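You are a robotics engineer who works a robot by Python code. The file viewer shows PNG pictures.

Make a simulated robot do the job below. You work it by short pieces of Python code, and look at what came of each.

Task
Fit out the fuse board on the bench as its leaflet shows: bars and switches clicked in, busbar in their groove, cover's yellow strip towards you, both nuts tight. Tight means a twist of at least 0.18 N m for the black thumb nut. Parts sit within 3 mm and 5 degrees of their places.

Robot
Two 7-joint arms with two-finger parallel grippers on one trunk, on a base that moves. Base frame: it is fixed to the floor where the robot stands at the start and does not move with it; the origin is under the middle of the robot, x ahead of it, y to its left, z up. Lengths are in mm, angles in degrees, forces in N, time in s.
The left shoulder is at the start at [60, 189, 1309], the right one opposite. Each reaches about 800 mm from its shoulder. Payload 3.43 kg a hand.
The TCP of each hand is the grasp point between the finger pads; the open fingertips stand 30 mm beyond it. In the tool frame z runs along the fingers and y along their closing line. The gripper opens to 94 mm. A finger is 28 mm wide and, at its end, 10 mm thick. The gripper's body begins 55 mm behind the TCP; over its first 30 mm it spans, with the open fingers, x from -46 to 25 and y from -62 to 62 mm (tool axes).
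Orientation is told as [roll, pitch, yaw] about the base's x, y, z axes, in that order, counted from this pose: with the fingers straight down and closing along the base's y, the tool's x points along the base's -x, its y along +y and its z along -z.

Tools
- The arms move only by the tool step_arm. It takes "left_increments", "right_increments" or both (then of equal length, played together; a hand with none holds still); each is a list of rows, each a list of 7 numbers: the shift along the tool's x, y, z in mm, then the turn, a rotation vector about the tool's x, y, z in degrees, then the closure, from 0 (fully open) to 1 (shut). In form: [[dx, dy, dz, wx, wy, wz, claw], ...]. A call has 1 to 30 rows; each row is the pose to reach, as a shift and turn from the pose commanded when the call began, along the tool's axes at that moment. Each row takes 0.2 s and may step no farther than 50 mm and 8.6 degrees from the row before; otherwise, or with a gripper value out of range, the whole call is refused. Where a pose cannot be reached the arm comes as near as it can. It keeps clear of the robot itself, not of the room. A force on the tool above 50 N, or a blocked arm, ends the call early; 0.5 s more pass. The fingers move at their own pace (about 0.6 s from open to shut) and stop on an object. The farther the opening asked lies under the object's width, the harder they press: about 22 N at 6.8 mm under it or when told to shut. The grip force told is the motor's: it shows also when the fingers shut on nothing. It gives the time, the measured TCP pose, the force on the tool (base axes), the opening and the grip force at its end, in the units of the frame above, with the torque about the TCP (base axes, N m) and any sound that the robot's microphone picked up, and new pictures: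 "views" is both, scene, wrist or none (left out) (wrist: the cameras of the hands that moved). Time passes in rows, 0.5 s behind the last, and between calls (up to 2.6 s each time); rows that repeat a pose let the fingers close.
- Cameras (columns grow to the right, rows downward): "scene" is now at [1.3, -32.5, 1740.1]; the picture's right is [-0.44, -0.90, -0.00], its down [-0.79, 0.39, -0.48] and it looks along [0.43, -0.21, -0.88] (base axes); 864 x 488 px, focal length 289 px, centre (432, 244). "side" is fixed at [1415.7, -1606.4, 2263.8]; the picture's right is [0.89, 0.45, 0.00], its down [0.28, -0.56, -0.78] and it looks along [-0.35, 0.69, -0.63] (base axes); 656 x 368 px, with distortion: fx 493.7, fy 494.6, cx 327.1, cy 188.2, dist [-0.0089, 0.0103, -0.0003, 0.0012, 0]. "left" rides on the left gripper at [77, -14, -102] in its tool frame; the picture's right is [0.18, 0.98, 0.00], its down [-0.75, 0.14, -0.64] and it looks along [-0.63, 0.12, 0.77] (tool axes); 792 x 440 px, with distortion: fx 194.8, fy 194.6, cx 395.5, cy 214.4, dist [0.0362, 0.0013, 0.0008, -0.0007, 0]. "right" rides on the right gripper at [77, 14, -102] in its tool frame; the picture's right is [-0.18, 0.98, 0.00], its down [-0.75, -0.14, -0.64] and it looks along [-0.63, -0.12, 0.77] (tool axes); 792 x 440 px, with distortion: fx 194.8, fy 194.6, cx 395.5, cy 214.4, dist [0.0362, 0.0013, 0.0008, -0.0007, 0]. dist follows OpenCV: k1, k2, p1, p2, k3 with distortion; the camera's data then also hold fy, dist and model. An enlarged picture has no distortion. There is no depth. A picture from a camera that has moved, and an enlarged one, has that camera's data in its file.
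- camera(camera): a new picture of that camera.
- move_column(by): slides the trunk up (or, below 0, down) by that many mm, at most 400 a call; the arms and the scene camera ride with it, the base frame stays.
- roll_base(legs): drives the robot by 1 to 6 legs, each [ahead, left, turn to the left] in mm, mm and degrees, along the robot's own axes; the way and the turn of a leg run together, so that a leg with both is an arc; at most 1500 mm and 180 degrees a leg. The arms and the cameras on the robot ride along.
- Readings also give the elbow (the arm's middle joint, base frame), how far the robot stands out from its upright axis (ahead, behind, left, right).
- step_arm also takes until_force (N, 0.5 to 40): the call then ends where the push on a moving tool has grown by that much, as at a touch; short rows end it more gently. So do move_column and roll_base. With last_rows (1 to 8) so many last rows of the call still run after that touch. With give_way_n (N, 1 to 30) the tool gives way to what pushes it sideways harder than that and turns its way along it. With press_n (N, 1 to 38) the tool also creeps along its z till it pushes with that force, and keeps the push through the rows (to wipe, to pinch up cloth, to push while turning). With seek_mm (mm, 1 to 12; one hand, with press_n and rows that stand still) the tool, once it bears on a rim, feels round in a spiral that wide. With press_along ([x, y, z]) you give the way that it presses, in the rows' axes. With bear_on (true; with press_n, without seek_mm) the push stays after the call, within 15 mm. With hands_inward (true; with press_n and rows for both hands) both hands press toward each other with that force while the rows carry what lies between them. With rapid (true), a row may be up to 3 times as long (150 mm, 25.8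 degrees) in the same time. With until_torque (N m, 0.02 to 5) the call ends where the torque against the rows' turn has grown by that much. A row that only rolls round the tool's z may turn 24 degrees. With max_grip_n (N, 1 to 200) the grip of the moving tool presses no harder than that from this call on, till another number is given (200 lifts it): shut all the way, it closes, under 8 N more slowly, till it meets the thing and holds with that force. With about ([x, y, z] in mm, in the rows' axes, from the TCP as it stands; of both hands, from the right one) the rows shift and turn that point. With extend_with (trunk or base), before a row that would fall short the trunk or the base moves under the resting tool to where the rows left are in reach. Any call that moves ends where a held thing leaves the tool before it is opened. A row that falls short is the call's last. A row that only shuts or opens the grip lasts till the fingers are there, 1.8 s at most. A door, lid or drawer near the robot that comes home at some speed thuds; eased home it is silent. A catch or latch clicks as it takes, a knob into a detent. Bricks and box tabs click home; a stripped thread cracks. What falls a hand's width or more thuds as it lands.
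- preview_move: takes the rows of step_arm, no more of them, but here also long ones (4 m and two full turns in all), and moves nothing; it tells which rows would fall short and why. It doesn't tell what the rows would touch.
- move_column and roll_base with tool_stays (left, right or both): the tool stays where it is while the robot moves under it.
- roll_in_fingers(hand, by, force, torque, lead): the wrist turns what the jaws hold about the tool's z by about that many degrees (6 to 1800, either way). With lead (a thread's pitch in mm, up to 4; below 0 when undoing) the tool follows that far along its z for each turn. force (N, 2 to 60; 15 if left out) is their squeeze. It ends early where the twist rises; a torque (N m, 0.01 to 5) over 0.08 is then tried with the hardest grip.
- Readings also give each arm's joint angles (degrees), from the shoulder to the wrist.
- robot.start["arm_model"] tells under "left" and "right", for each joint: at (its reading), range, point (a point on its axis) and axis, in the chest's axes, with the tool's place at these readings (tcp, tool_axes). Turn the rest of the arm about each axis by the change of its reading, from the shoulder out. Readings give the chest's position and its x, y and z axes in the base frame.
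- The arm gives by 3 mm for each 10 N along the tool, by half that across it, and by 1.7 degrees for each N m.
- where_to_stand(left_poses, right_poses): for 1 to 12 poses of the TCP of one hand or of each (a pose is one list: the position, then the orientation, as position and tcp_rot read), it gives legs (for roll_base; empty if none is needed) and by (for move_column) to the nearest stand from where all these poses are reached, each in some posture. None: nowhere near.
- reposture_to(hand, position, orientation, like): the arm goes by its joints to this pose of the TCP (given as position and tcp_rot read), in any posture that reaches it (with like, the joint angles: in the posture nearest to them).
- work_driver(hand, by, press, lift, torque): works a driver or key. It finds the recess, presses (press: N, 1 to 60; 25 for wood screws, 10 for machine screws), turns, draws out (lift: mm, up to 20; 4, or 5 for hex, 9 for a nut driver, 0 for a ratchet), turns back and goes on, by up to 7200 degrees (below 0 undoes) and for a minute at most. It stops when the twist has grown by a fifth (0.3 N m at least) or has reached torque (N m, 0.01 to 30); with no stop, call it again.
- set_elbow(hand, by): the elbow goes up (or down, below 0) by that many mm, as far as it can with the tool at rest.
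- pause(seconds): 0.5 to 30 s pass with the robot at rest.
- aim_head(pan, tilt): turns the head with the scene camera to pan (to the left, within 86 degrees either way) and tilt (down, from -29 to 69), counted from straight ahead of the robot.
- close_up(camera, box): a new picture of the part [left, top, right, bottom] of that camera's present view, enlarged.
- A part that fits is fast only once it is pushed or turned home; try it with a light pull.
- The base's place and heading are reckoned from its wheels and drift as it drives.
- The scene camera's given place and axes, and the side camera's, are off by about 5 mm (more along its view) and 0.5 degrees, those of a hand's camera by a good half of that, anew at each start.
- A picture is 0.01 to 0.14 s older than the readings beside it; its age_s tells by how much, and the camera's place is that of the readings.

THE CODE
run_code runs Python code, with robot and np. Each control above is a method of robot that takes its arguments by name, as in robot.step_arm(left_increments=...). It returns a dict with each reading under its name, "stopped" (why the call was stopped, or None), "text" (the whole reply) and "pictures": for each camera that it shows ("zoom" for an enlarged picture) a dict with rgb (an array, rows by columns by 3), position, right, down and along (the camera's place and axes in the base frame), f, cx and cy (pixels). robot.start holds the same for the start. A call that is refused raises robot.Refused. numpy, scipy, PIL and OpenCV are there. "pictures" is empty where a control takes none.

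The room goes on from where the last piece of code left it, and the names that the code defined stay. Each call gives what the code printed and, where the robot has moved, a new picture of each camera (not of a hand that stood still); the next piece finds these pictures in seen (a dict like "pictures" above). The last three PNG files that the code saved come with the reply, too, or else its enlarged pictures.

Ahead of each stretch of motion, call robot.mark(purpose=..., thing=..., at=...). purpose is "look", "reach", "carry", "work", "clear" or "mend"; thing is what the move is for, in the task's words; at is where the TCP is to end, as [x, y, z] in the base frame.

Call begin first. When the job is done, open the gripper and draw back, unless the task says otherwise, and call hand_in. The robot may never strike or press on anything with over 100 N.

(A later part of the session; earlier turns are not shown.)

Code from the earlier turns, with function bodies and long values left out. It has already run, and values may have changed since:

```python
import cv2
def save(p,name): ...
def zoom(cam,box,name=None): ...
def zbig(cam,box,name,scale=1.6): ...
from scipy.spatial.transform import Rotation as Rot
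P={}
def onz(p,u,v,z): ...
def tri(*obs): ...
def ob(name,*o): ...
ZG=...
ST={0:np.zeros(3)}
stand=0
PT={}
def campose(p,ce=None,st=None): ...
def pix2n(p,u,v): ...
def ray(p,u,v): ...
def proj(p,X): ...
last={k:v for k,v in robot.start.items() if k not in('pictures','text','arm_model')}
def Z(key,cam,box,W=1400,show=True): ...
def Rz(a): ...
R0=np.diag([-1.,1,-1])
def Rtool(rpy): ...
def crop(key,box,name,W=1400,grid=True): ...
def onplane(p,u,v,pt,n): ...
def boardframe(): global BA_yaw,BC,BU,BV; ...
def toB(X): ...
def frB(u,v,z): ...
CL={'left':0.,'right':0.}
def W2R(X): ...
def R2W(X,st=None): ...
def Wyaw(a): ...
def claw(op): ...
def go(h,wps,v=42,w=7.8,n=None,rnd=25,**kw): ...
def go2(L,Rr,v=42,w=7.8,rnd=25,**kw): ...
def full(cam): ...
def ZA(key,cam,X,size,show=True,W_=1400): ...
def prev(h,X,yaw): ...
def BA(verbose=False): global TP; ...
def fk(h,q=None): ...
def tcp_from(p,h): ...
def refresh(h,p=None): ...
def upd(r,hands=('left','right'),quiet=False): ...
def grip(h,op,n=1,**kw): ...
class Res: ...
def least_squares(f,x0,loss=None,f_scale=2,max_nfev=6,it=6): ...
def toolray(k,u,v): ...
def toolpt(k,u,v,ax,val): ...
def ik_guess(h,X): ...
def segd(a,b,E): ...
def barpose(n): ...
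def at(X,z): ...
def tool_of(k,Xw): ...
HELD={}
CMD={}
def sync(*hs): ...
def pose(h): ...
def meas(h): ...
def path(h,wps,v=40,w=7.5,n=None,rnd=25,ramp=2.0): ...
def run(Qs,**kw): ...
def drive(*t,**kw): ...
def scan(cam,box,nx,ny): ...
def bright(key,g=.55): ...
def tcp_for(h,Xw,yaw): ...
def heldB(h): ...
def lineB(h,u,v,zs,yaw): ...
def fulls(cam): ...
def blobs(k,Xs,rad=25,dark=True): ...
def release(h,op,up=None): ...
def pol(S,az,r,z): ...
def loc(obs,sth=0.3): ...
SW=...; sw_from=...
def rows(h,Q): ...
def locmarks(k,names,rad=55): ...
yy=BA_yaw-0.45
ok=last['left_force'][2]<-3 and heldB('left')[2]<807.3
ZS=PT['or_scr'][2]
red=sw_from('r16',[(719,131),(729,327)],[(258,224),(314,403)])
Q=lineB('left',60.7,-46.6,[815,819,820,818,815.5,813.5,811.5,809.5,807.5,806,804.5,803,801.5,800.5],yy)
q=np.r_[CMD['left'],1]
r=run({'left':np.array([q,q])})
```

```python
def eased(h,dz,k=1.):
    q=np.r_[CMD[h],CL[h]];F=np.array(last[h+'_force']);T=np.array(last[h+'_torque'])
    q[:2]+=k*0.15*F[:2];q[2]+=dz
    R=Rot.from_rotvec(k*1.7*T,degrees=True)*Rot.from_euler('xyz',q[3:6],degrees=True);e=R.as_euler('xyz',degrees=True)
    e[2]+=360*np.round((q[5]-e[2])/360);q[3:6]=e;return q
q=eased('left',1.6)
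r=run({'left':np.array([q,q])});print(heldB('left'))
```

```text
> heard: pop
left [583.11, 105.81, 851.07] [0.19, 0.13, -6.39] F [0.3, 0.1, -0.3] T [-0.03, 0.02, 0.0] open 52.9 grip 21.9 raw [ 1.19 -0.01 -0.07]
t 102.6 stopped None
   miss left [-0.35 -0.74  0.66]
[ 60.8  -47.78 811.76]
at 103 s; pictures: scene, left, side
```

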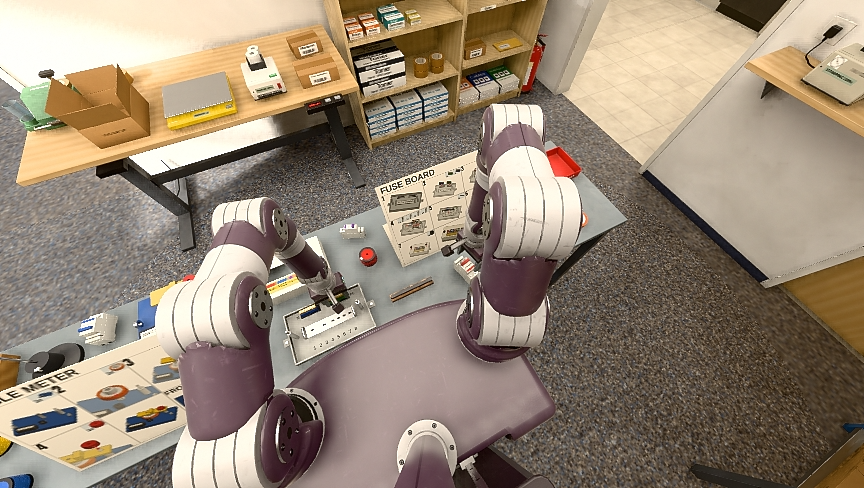

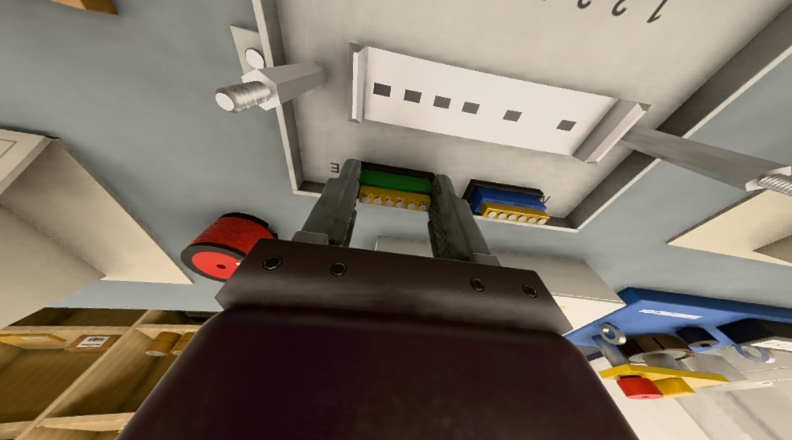

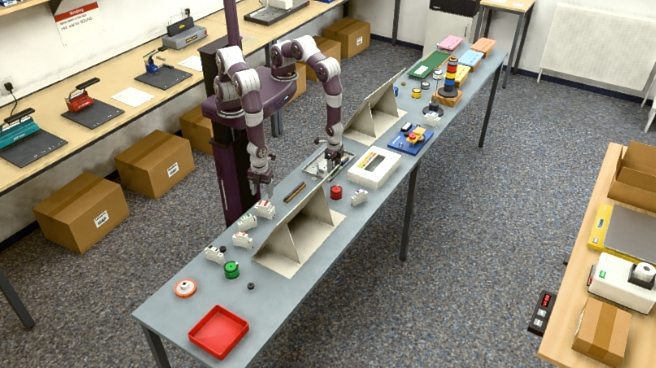

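```python
sync('left')
Q=lineB('left',60.7,-47.0,[815,819,820,818,815.5,813.5,811.5,809.5,807.5,806,804.5,803,801.5,800],yy);Q[:,3:5]=[.2,.1]
r=run({'left':Q},until_force=26)
print(heldB('left'))
if 'snap' in r['text']:
    z0=heldB('left')[2]
    Q=lineB('left',60.7,-47.0,[z0-3,z0,z0+2.5,z0+2.5,z0+2.5],yy);Q[:,3:5]=[.2,.1]
    run({'left':Q});print(heldB('left'))
Z('l18','left',[330,60,630,232],W=1000);
```

```text
> heard: snap
  > stopped in row 14 (left hand): the force on the tool changed by as much as was asked; the commanded pose now lies on the row's line, as far along as the tool got
left [582.92, 106.67, 846.27] [0.35, -0.36, -6.4] F [-1.0, -2.2, 1.2] T [-0.05, 0.06, -0.01] open 52.9 grip 22.0 raw [ 0.58 -0.27  1.13]
t 106.2 stopped stopped in row 14 (left hand): the force on the tool changed by as much as was asked; the commanded pose now lies on the row's line, as far along as the tool got
   miss left [-0.1  -0.05  6.97]
[ 60.86 -46.83 807.  ]
  > left_mean force: [0.26, -5.04, -0.85]
  > right_mean force: [0.19, 0.19, 0.28]
left [582.72, 106.43, 845.9] [0.34, 0.36, -6.24] F [1.1, -4.4, -1.2] T [0.03, -0.15, -0.16] open 52.9 grip 21.9 raw [ 1.08 -0.03  1.5 ]
t 107.3 stopped None
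   miss left [-0.3  -0.29 -2.9 ]
[ 60.19 -47.08 806.57]
at 107 s; pictures: scene, left, side, l18.png
```

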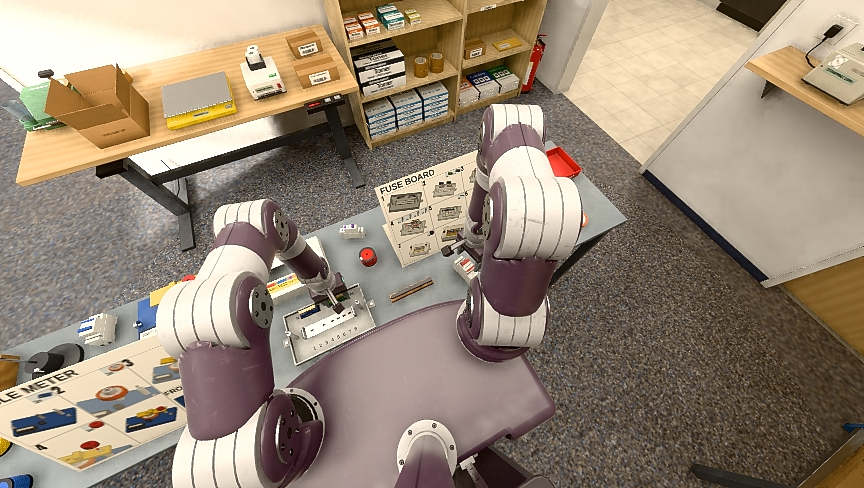

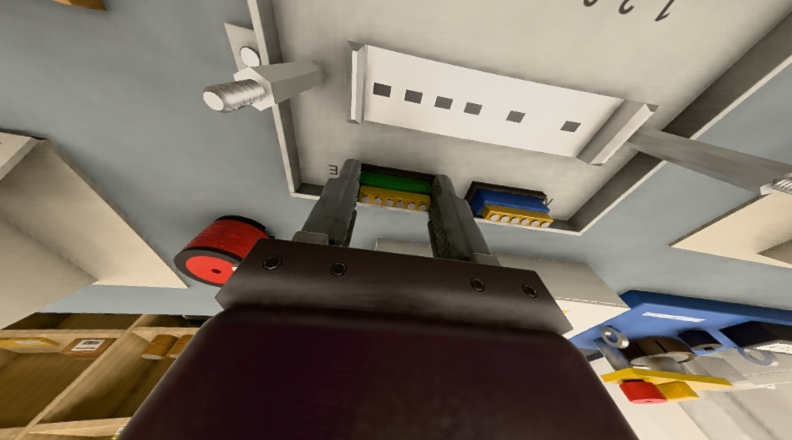

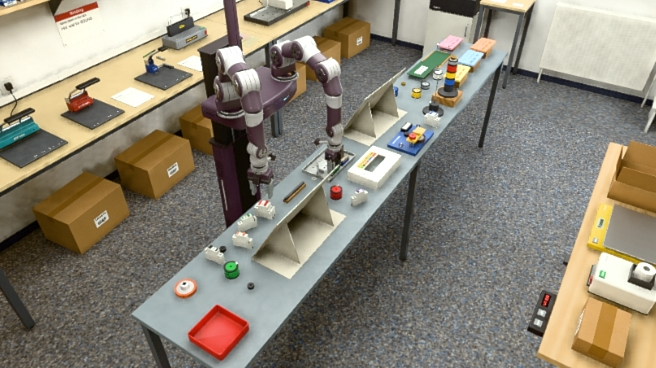

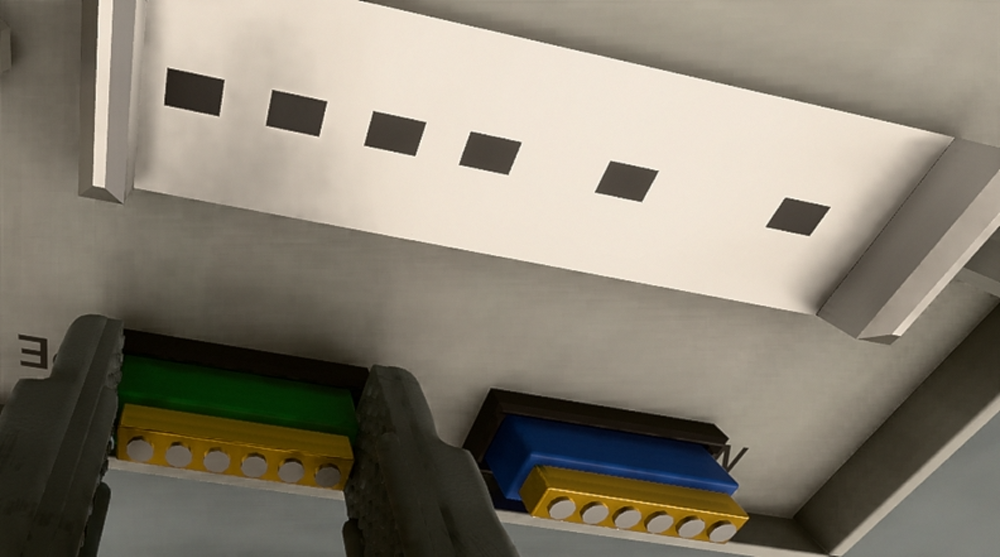

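```python
def track(k0,k1,pts,rad=30,srch=70):
    a=cv2.cvtColor(P[k0]['big'],cv2.COLOR_RGB2GRAY);b=cv2.cvtColor(P[k1]['big'],cv2.COLOR_RGB2GRAY);out=[]
    pad=rad+srch+2;a=cv2.copyMakeBorder(a,pad,pad,pad,pad,cv2.BORDER_REPLICATE);b=cv2.copyMakeBorder(b,pad,pad,pad,pad,cv2.BORDER_REPLICATE)
    for u,v in pts:
        U,V=int(round(u))+pad,int(round(v))+pad
        m=cv2.matchTemplate(b[V-rad-srch:V+rad+srch+1,U-rad-srch:U+rad+srch+1],a[V-rad:V+rad+1,U-rad:U+rad+1],cv2.TM_CCOEFF_NORMED)
        _,sc,_,l=cv2.minMaxLoc(m);out.append((u+l[0]-srch,v+l[1]-srch))
    return out
robot.mark(purpose='clear',thing='green bar',at=[430,440,1150])
r=release('left',70)
Z('r19a','right',[320,100,480,200],W=1000,show=False);refresh('right',P['r19a']);sync('right')
q=track('r16','r19a',[(317.5,261.5),(345,355),(719,131),(258,224)]);print(q)
s=(onz('r19a',*q[0],ZS)+onz('r19a',*q[1],ZS))/2;d=onz('r19a',*q[3],ZS)-onz('r19a',*q[2],ZS);ph=np.degrees(np.arctan2(d[1],d[0]));c=s-Rz(ph)@[32,0,0];print(c,ph,np.linalg.norm(d))
if 'pop' not in r['text'] and np.linalg.norm(c-SW['red'][0])<5:
    robot.mark(purpose='reach',thing='red main switch',at=[float(a) for a in W2R(at(c,882.5))])
    p=pose('left')[0]
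    Ql=path('left',[(p+[0,0,110],None,None),(W2R([545,270,1100]),25,None),(W2R([430,440,1150]),50,66)],rnd=22)
    Qr=path('right',[(W2R(at(c,915)),Wyaw(ph+90),None),(W2R(at(c,882.5)),None,None)],n=len(Ql),rnd=5,ramp=4)
    run({'left':Ql,'right':Qr})
    Z('r19','right',[305,120,485,235],W=1000);ZA('s19','scene',frB(30,0,820),260,W_=900)
```

```text
left [582.42, 106.92, 845.63] [0.38, 0.42, -6.23] F [-0.1, -0.1, -0.4] T [0.0, -0.01, 0.02] open 69.8 grip 0.0 raw [ 1.08 -0.02  1.47]
t 108.0 stopped None
   miss left [-0.6   0.2  -0.27]
[(319.5, 265.5), (347, 358), (720, 135), (260, 228)]
[ 452.61 -301.2   850.56] -172.3541778967236 81.40829076769894
left [430.42, 444.0, 1150.56] [0.51, 0.28, 50.18] F [0.0, 0.2, -0.3] T [-0.04, 0.01, 0.0] open 67.1 grip 0.0 raw [ 2.58 -0.3   0.24]
right [448.03, -298.54, 881.88] [-0.04, 0.09, -82.61] F [-0.2, 0.6, 0.3] T [-0.01, -0.03, -0.01] open 65.1 grip 0.2 raw [-1.03  0.84  1.02]
t 112.4 stopped None
   miss left [2.72 1.03 0.56]
   miss right [ 0.34 -0.24 -0.62]
at 112 s; pictures: scene, right, left, side, r19.png, s19.png
```

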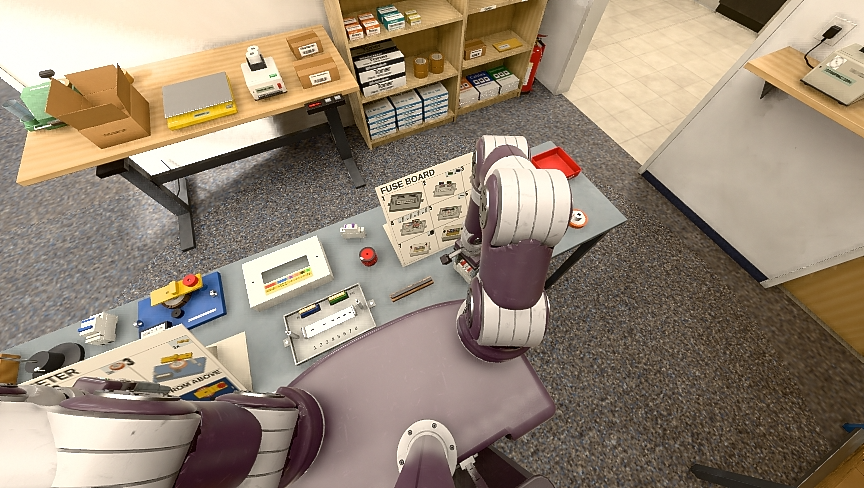

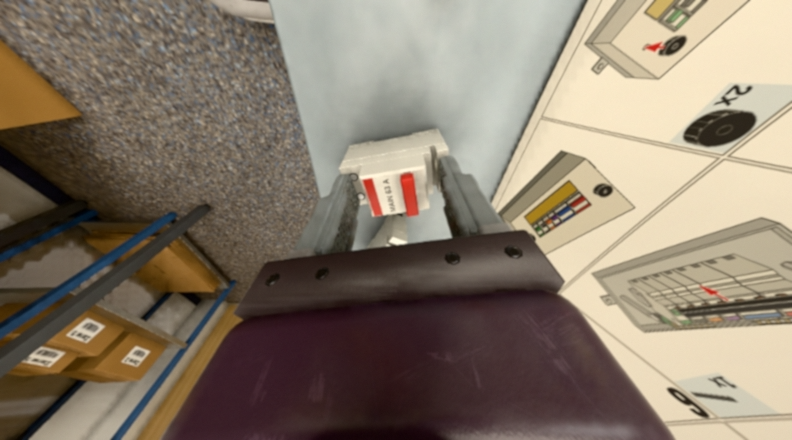

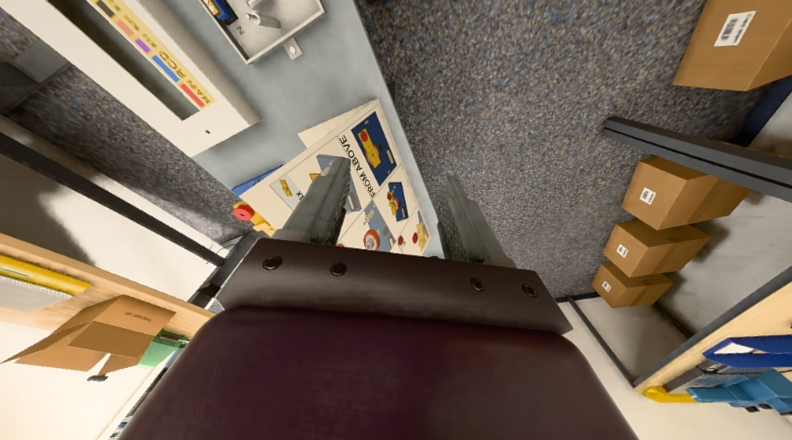

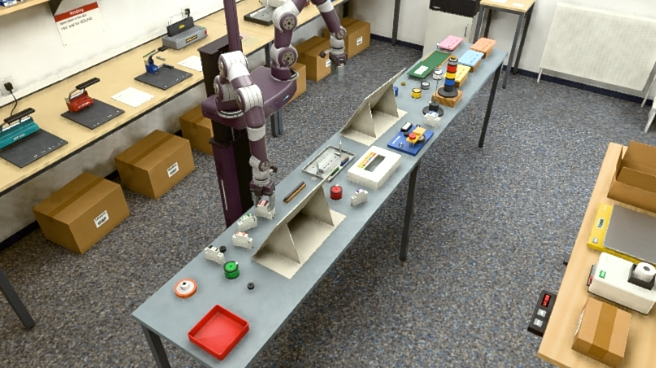

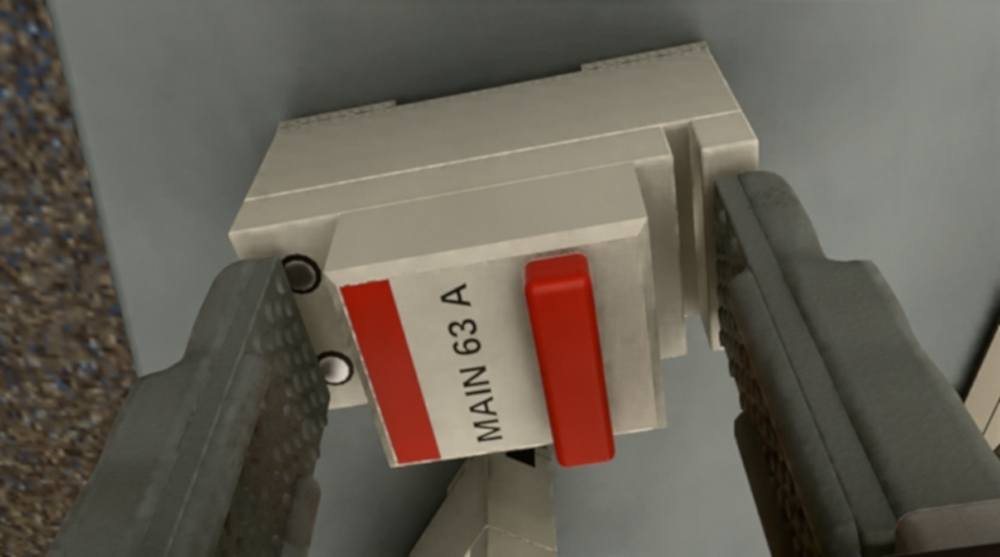

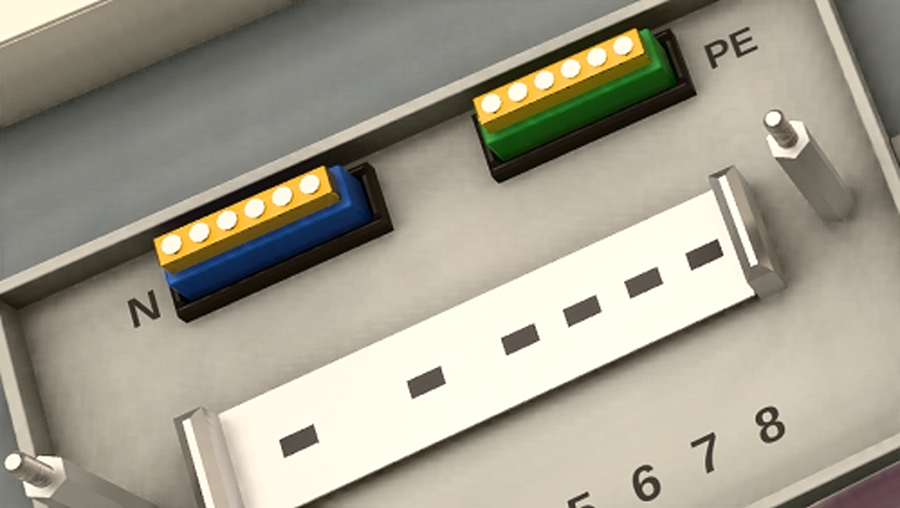

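```python
locmarks('s19',ZG['rail'],30)
print([toB(onz('s19',*q,837.0)) for q in ((171,245),(309.5,184),(491,104),(622.5,46.5))])
grip('right',0)
Z('r20','right',[305,120,485,235],W=1400)
```

```text
drift [ 3.54 -5.33  0.27] shift at points [-0.49 -0.26] max res 0.08552908983440945
[array([ 60.95,  67.28, 837.  ]), array([ 60.92,  27.02, 837.  ]), array([ 60.9 , -26.95, 837.  ]), array([ 60.75, -66.89, 837.  ])]
  > left_mean force: [0.23, -0.11, -0.16]
  > right_mean force: [-0.08, 0.21, 0.18]
right [448.41, -297.63, 882.23] [0.0, -0.02, -82.7] F [0.0, -0.1, 0.5] T [0.02, 0.09, -0.04] open 44.7 grip 21.8 raw [-1.21  0.33  0.27]
t 113.5 stopped None
at 114 s; pictures: scene, right, side, r20.png
```

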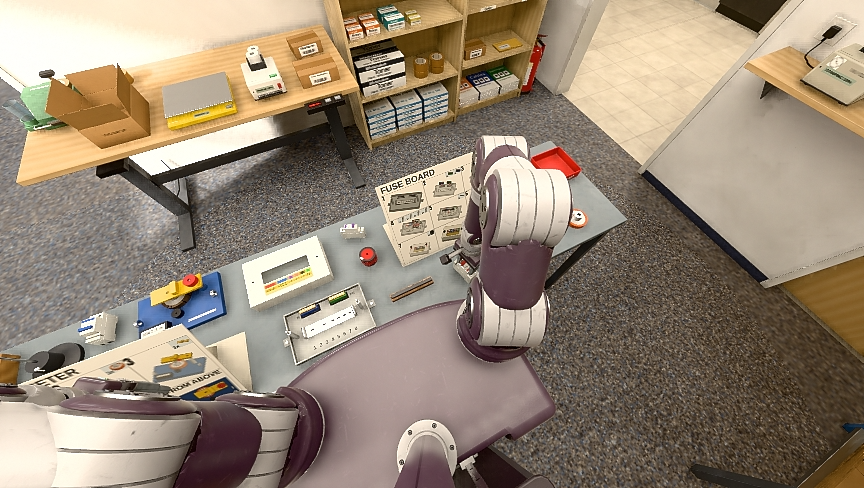

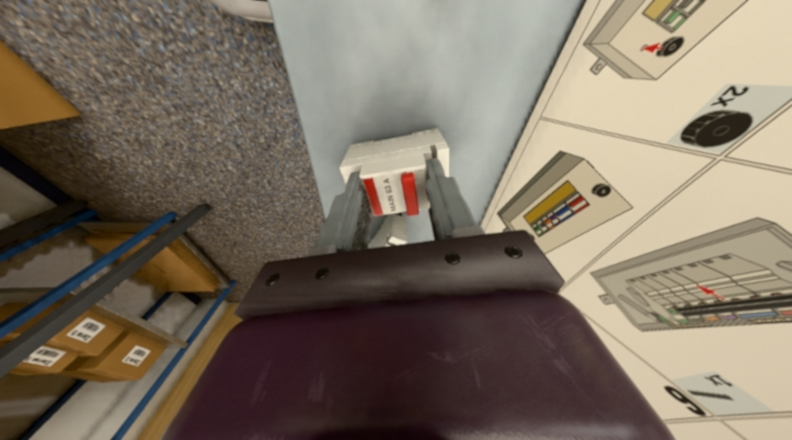

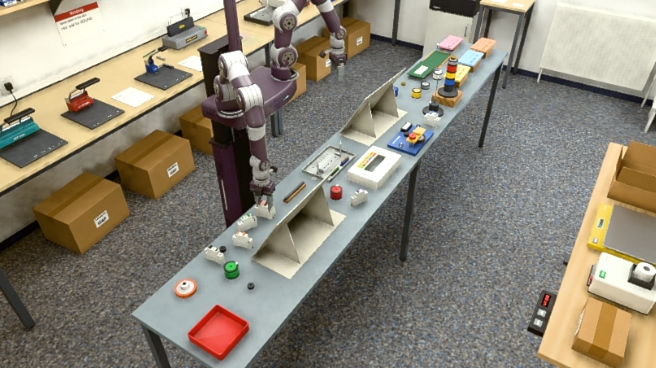

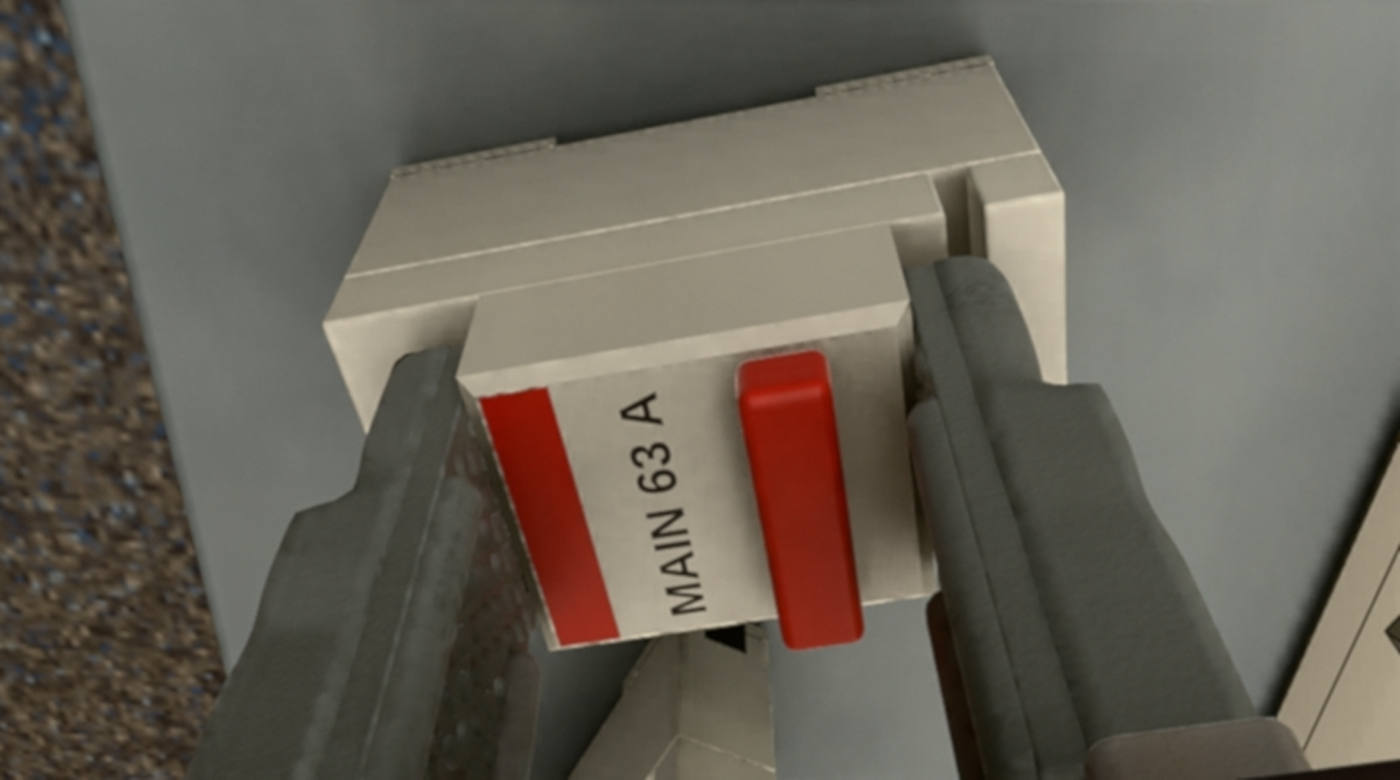

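```python
def heldsw(h,k,back,front,w,others=()):
    """shoulder corners on the camera's side -> foot centre in the tool frame"""
    z=last[h+'_position'][2]*.5+last[h+'_raw'][2]*.5-ZS
    a,b=toolpt(k,*back,2,z),toolpt(k,*front,2,z);print('shoulder',a,b,np.linalg.norm(a-b))
    m=(a+b)/2
    for q in others: print('  ',q,toolpt(k,*q,0,m[0]))
    HELD[h]=m+[-w/2,0,49.2];HY[h]=np.degrees(np.arctan2((b-a)[0],(b-a)[1]));print('HELD',HELD[h],'yaw in hand',HY[h])
HY={}
heldsw('right','r20',(324,322),(1063,191),36.2,[(554,138),(817,89),(556,145),(817,97),(393,178),(992,64),(457,379),(909,299),(346,277),(1040,151)])
print('stripe',[toolpt('r20',*q,2,HELD['right'][2]-69.1) for q in ((479,398),(547,387),(621,637),(557,646))])
robot.mark(purpose='carry',thing='red main switch',at=[float(a) for a in tcp_for('right',frB(-.28,55.6,810),BA_yaw+90)])
p=pose('right')[0];y0=CMD['right'][5];Y=BA_yaw+90
r=go('right',[(p+[0,0,45],None,None),(W2R([490,-170,985]),y0+50,None),(W2R([520,50,1005]),y0+125,None),(tcp_for('right',frB(-.28,45,915),Y),Wyaw(Y),None),(tcp_for('right',frB(-.28,55,880),Y),None,None),(tcp_for('right',frB(-.28,55.4,834),Y),None,None)],v=34,w=8.2,rnd=14)
Z('r21','right',[290,0,500,200],W=1400)
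```

```text
shoulder [ 18.47 -40.05  31.81] [18.55 40.88 31.81] 80.93186508297424
   (554, 138) [ 18.51 -17.74  78.22]
   (817, 89) [18.51 18.26 77.93]
   (556, 145) [ 18.51 -17.21  75.26]
   (817, 97) [18.51 18.04 74.81]
   (393, 178) [ 18.51 -39.91  74.35]
   (992, 64) [18.51 40.77 74.83]
   (457, 379) [ 18.51 -21.9   12.82]
   (909, 299) [18.51 22.67 13.56]
   (346, 277) [ 18.51 -39.93  43.25]
   (1040, 151) [18.51 40.8  43.55]
HELD [ 0.41  0.42 81.01] yaw in hand 0.057230467769159944
stripe [array([ 16.56, -20.12,  11.91]), array([ 16.52, -13.2 ,  11.91]), array([-16.01, -13.09,  11.91]), array([-15.98, -20.58,  11.91])]
right [535.39, 215.3, 916.29] [-0.09, 0.02, 83.95] F [-0.4, -0.7, -2.8] T [0.0, 0.0, 0.01] open 44.7 grip 22.5 raw [ 0.21 -0.3  -1.79]
t 121.1 stopped None
   miss right [-2.32  0.66  1.28]
at 121 s; pictures: scene, right, side, r21.png
```

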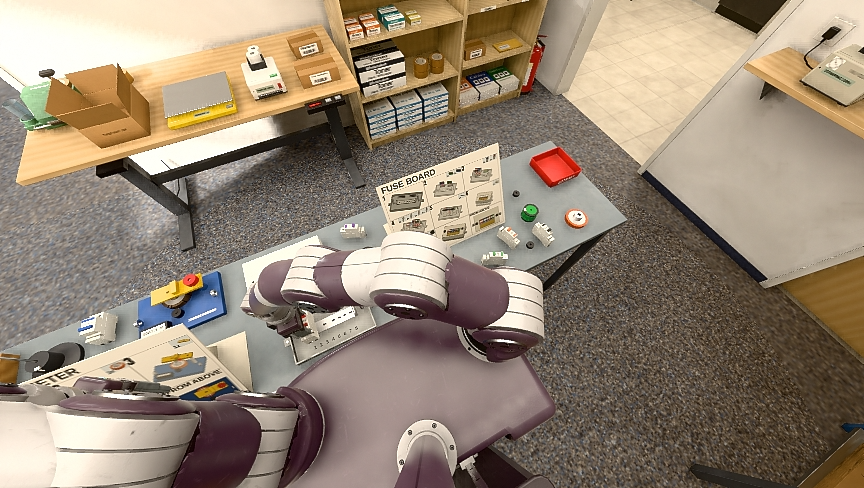

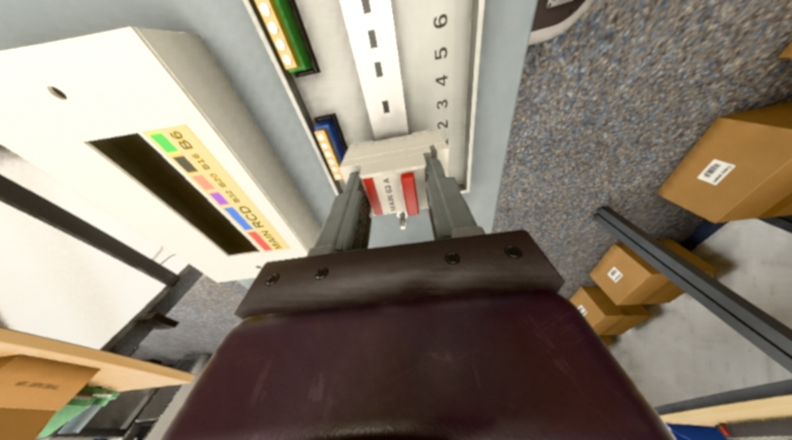

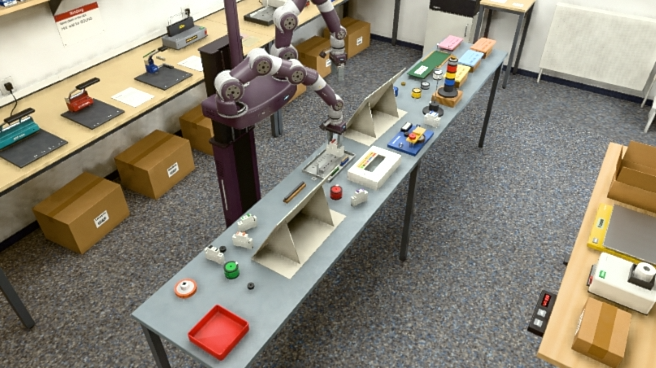

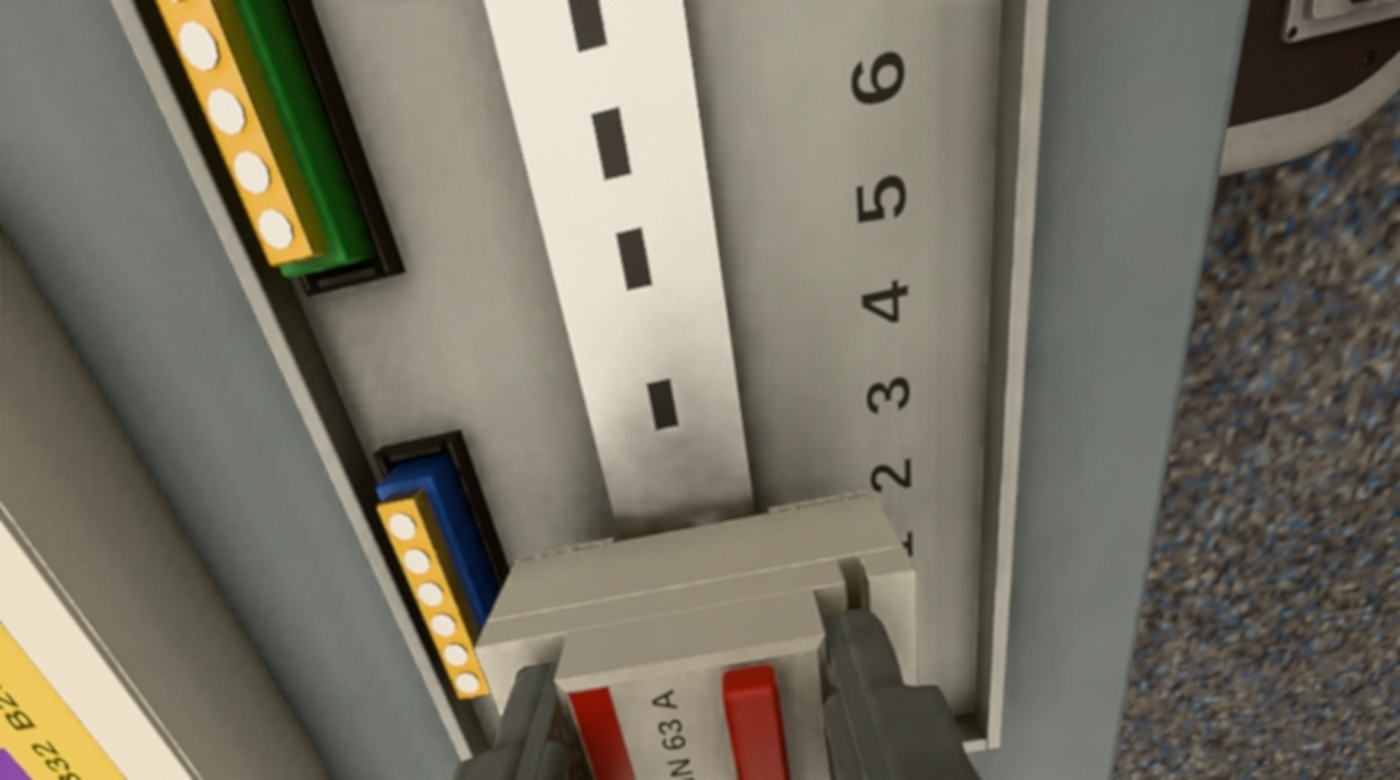

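```python
for i in range(6):
    PT['bs%d'%i]=frB(60.85,27.05+8.02*i,837);PT['gs%d'%i]=frB(60.85,-26.95-8*i,837)
def findpts(k,names,rmm=7):
    im=cv2.cvtColor(P[k]['big'],cv2.COLOR_RGB2GRAY).astype(float);rgb=P[k]['big'].astype(float);out=[]
    sat=(rgb.max(2)-rgb.min(2))/(rgb.max(2)+1)
    for n in names:
        X=PT[n];u,v=np.round(proj(k,X)).astype(int);rad=int(max(np.linalg.norm(proj(k,X+BU*rmm)-(u,v)),np.linalg.norm(proj(k,X+BV*rmm)-(u,v))))
        if not(rad<=u<im.shape[1]-rad and rad<=v<im.shape[0]-rad): continue
        sl=np.s_[v-rad:v+rad+1,u-rad:u+rad+1]
        if n[0]=='m': w=im[sl];m=w<(np.percentile(w,2)+np.percentile(w,70))/2
        else: m=(sat[sl]<.33)&(im[sl]>80)
        c_,l,s,c=cv2.connectedComponentsWithStats(m.astype(np.uint8))
        ok=[i for i in range(1,c_) if s[i,4]>.04*rad*rad and s[i,0]>0 and s[i,1]>0 and s[i,0]+s[i,2]<2*rad+1 and s[i,1]+s[i,3]<2*rad+1]
        if not ok: continue
        j=min(ok,key=lambda i:np.linalg.norm(c[i]-rad));out.append((n,*(c[j]+[u-rad,v-rad])))
    return out
def truepose(k,obs):
    """where the TCP really is (world) at picture k, from landmarks"""
    p=P[k];h=p['cam'];o,R=campose(p);X=np.array([PT[n] if isinstance(n,str) else n for n,*_ in obs]);D=np.array([pix2n(p,u,v) for _,u,v in obs])
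    def f(x):
        Xc=(X-o-x[:3])@(Rot.from_rotvec(x[3:],degrees=True).as_matrix()@R)
        return np.r_[((Xc/np.linalg.norm(Xc,axis=1,keepdims=True)-D)/.0009).ravel(),x/[4,4,1.2,.07,.07,.3]]
    r=least_squares(f,np.zeros(6),loss=1);x=r.x
    t,Rt=tcp_from(p,h);dR=Rot.from_rotvec(x[3:],degrees=True).as_matrix()
    tw=o+x[:3]+dR@(R2W(t,p['stand'])-o);Rw=dR@Rz(ST[p['stand']][2])@Rt
    print('landmarks',[n if isinstance(n,str) else '*' for n,*_ in obs],'corr',x,'maxres',round(np.abs(r.fun[:-6]).max(),1))
    return tw,Rw
def setcmd(h,tw,Rw):
    e=Rot.from_matrix(Rz(-ST[stand][2])@Rw@R0).as_euler('xyz',degrees=True);e[2]+=360*np.round((CMD[h][5]-e[2])/360)
    CMD[h]=np.r_[W2R(tw),e];print('held at',toB(tw+Rw@HELD[h]),'rpy',e[:2],'yaw to board',round(e[2]+ST[stand][2]-BA_yaw,2))
LM=ZG['rail']+['gs%d'%i for i in range(6)]+['bs0','bs1','bs2']
o=findpts('r21',LM[1:]);setcmd('right',*truepose('r21',o))
print([toB(onz('r21',*q,812.87)) for q in ((485,0),(684,0),(613,510),(752,500))])
go('right',[(tcp_for('right',frB(-.28,55.4,817),Y),Wyaw(Y),None)],v=6)
Z('r22','right',[260,0,500,200],W=1200);o=findpts('r22',LM[1:]);setcmd('right',*truepose('r22',o))
```

```text
landmarks ['m2', 'm3', 'm4', 'gs0', 'gs1', 'gs2', 'bs0', 'bs1', 'bs2'] corr [-0.5   1.24 -1.86  0.    0.01 -0.  ] maxres 0.4
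held at [ -3.16  56.98 833.42] rpy [-0.08  0.02] yaw to board 89.77
[array([ 17.99, -52.38, 812.87]), array([-17.48, -45.7 , 812.87]), array([ 18.07,  38.75, 812.87]), array([-16.99,  42.87, 812.87])]
right [539.69, 213.41, 898.81] [0.04, 0.21, 84.51] F [-0.7, -0.1, -2.0] T [-0.01, -0.01, 0.01] open 44.7 grip 22.2 raw [-0.09  0.19  0.29]
t 122.6 stopped None
   miss right [ 1.98 -1.23  0.8 ]
landmarks ['m2', 'm3', 'm4', 'gs0', 'gs1', 'gs2', 'bs0', 'bs1', 'bs2'] corr [-0.71  1.13 -0.9   0.    0.01 -0.1 ] maxres 0.5
held at [  1.04  55.12 816.91] rpy [0.05 0.21] yaw to board 90.24
at 123 s; pictures: scene, right, side, r22.png
```

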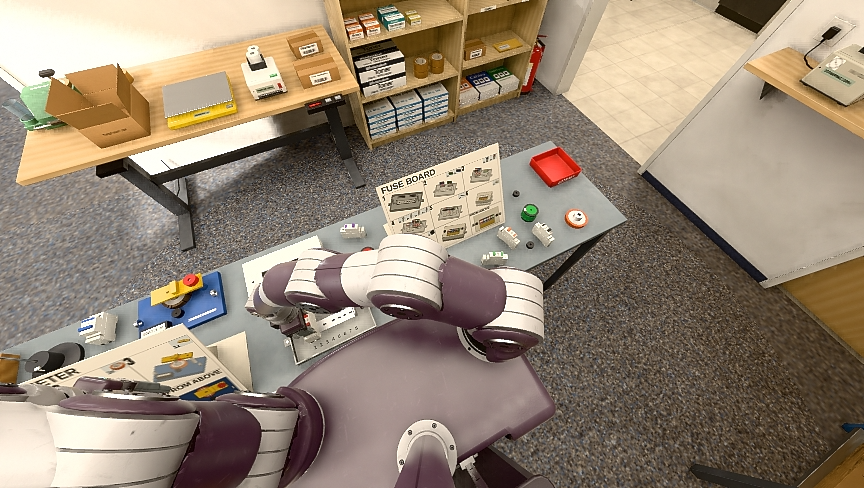

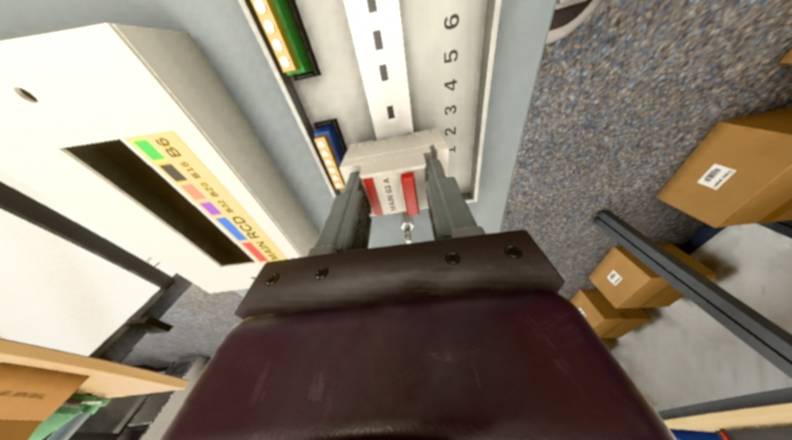

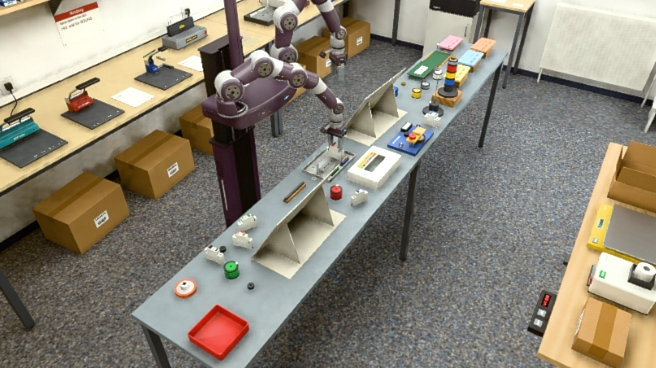

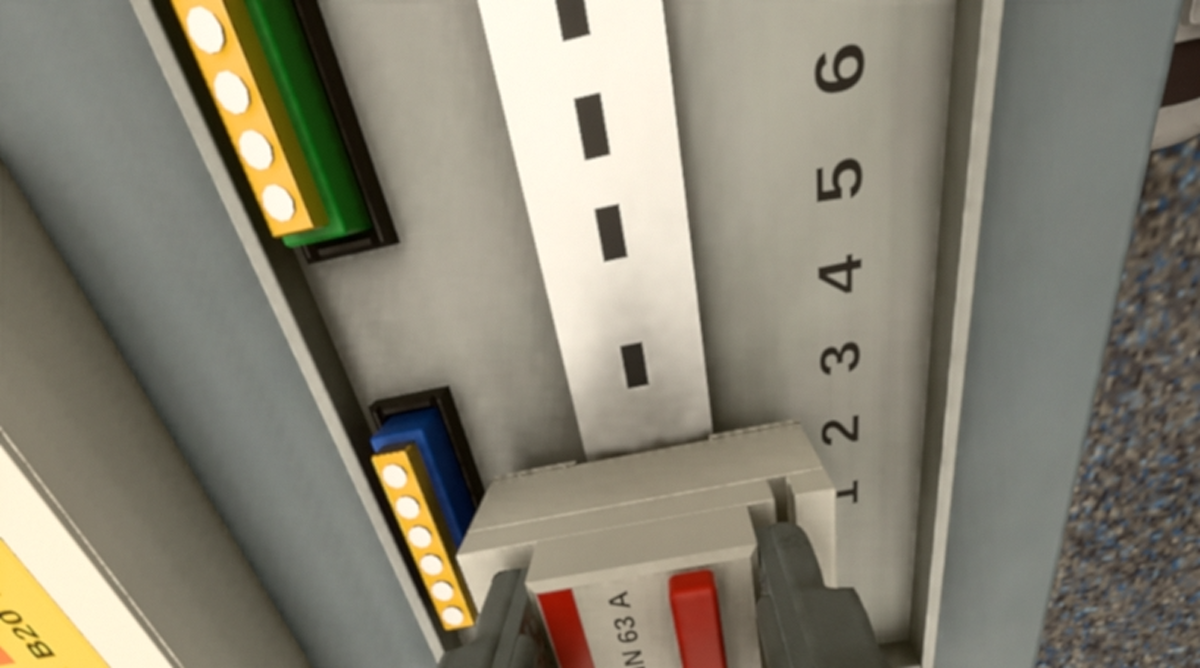

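```python
robot.mark(purpose='work',thing='red main switch',at=[float(a) for a in tcp_for('right',frB(-.28,55.6,807),Y)])
r=run({'right':lineB('right',-.2,55.6,[816,814.5,813,811.5,810,808.5,807,805.5,804,802.5,801],Y)},until_force=24)
Z('r23','right',[260,0,500,200],W=1200);o=findpts('r23',LM[1:]);tw,Rw=truepose('r23',o);print(toB(tw+Rw@HELD['right']))
```

```text
> heard: snap
right [538.81, 212.72, 889.48] [-0.01, -0.13, 84.0] F [-3.4, -1.5, 13.8] T [-0.2, 0.25, 0.02] open 44.7 grip 22.2 raw [-1.01  1.48  0.62]
t 124.9 stopped None
   miss right [ 1.   -2.12  7.47]
landmarks ['m2', 'gs0', 'gs1', 'gs2', 'bs0', 'bs1', 'bs2'] corr [-1.3   2.28 -0.88  0.    0.01 -0.07] maxres 0.5
[ -0.41  55.92 807.6 ]
at 125 s; pictures: scene, right, side, r23.png
```

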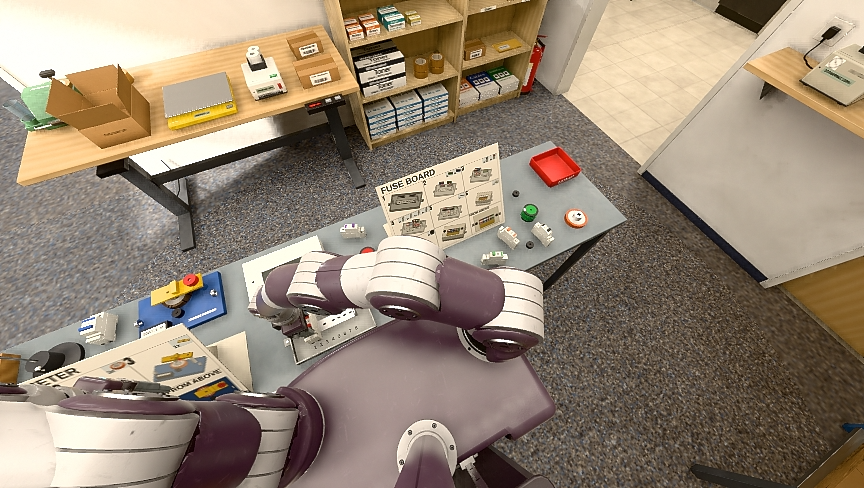

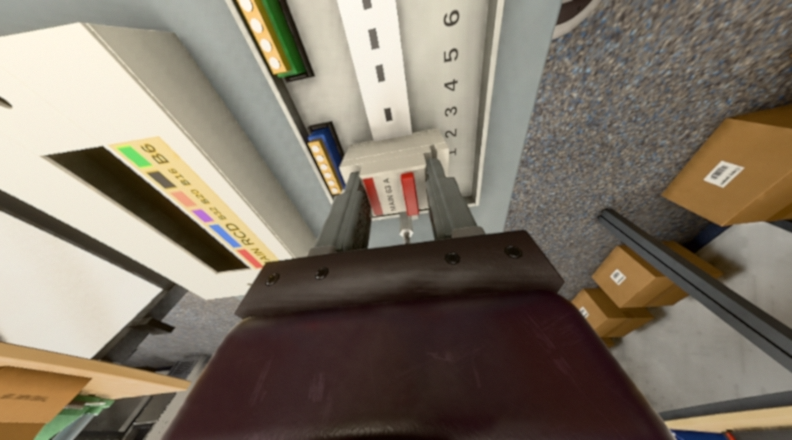

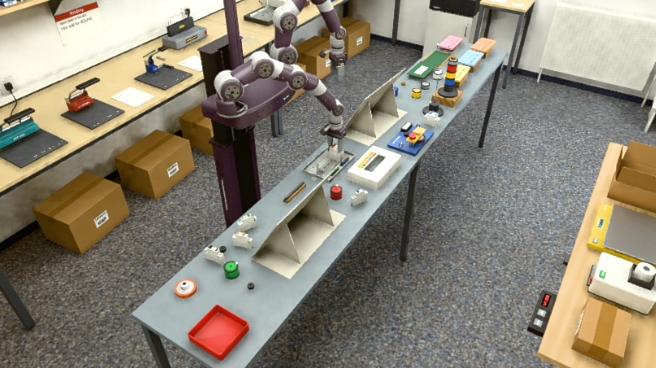

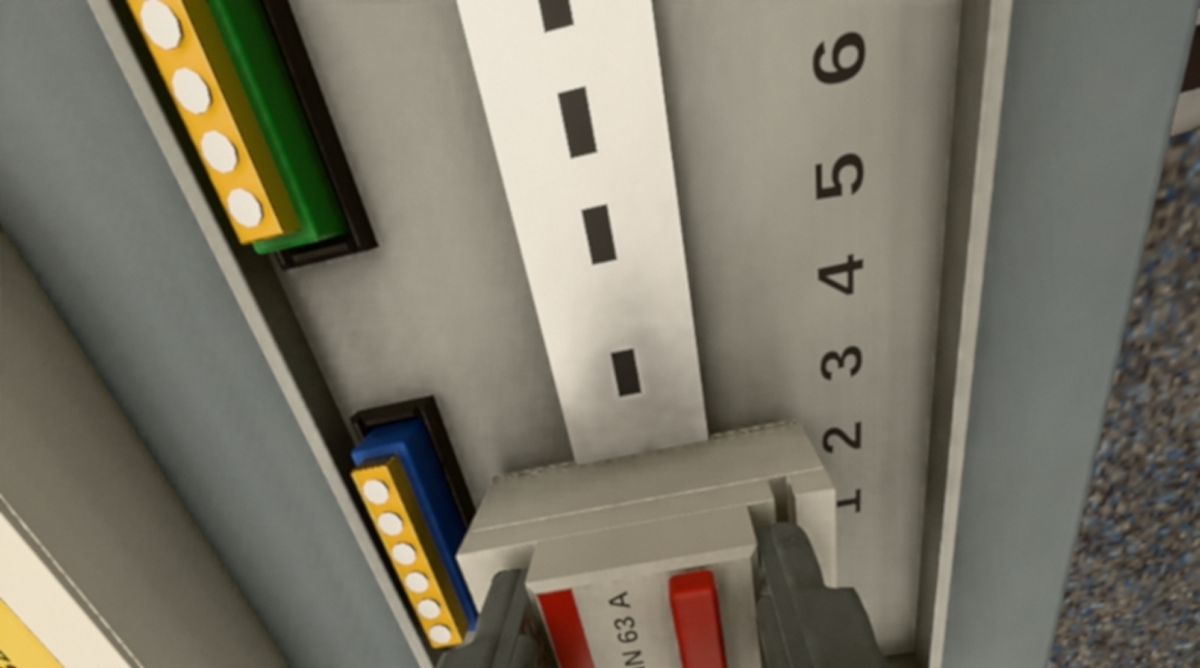

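```python
def pull(h,u,v,z0,yaw,dz=2.0):
    r=run({h:lineB(h,u,v,[z0-3,z0,z0+dz,z0+dz],yaw)});return 'pop' not in r['text'] and not r['stopped']
if pull('right',-.2,55.6,807.6,Y,2.3):
    robot.mark(purpose='clear',thing='red main switch',at=[540,-20,1000])
    r=release('right',66)
    p=pose('right')[0]
    go('right',[(p+[0,0,75],None,None),(W2R([540,-20,1000]),130,None)],rnd=20)
    ZA('s24','scene',frB(0,0,840),300,W_=900);ZA('s24b','scene',[875,745,850],260,W_=900)
```

```text
right [538.81, 212.72, 889.48] [-0.01, -0.13, 84.01] F [3.1, 0.4, -6.0] T [-0.09, 0.05, -0.02] open 44.7 grip 22.1 raw [-1.01  1.48  0.62]
t 125.9 stopped None
   miss right [ 1.   -2.12 -1.43]
right [537.96, 212.73, 890.77] [-0.12, -0.18, 84.12] F [-0.1, 0.9, 0.3] T [0.02, -0.01, 0.05] open 65.5 grip 0.0 raw [0.04 0.87 0.13]
t 126.3 stopped None
   miss right [ 0.15 -2.11  1.29]
right [537.62, -19.34, 1000.34] [-0.5, -0.45, 130.01] F [-0.2, -0.6, -0.1] T [0.02, -0.04, 0.0] open 65.5 grip 0.2 raw [-0.42  0.24  1.16]
t 128.7 stopped None
   miss right [ 1.23 -2.18  0.34]
at 129 s; pictures: scene, right, side, s24.png, s24b.png
```

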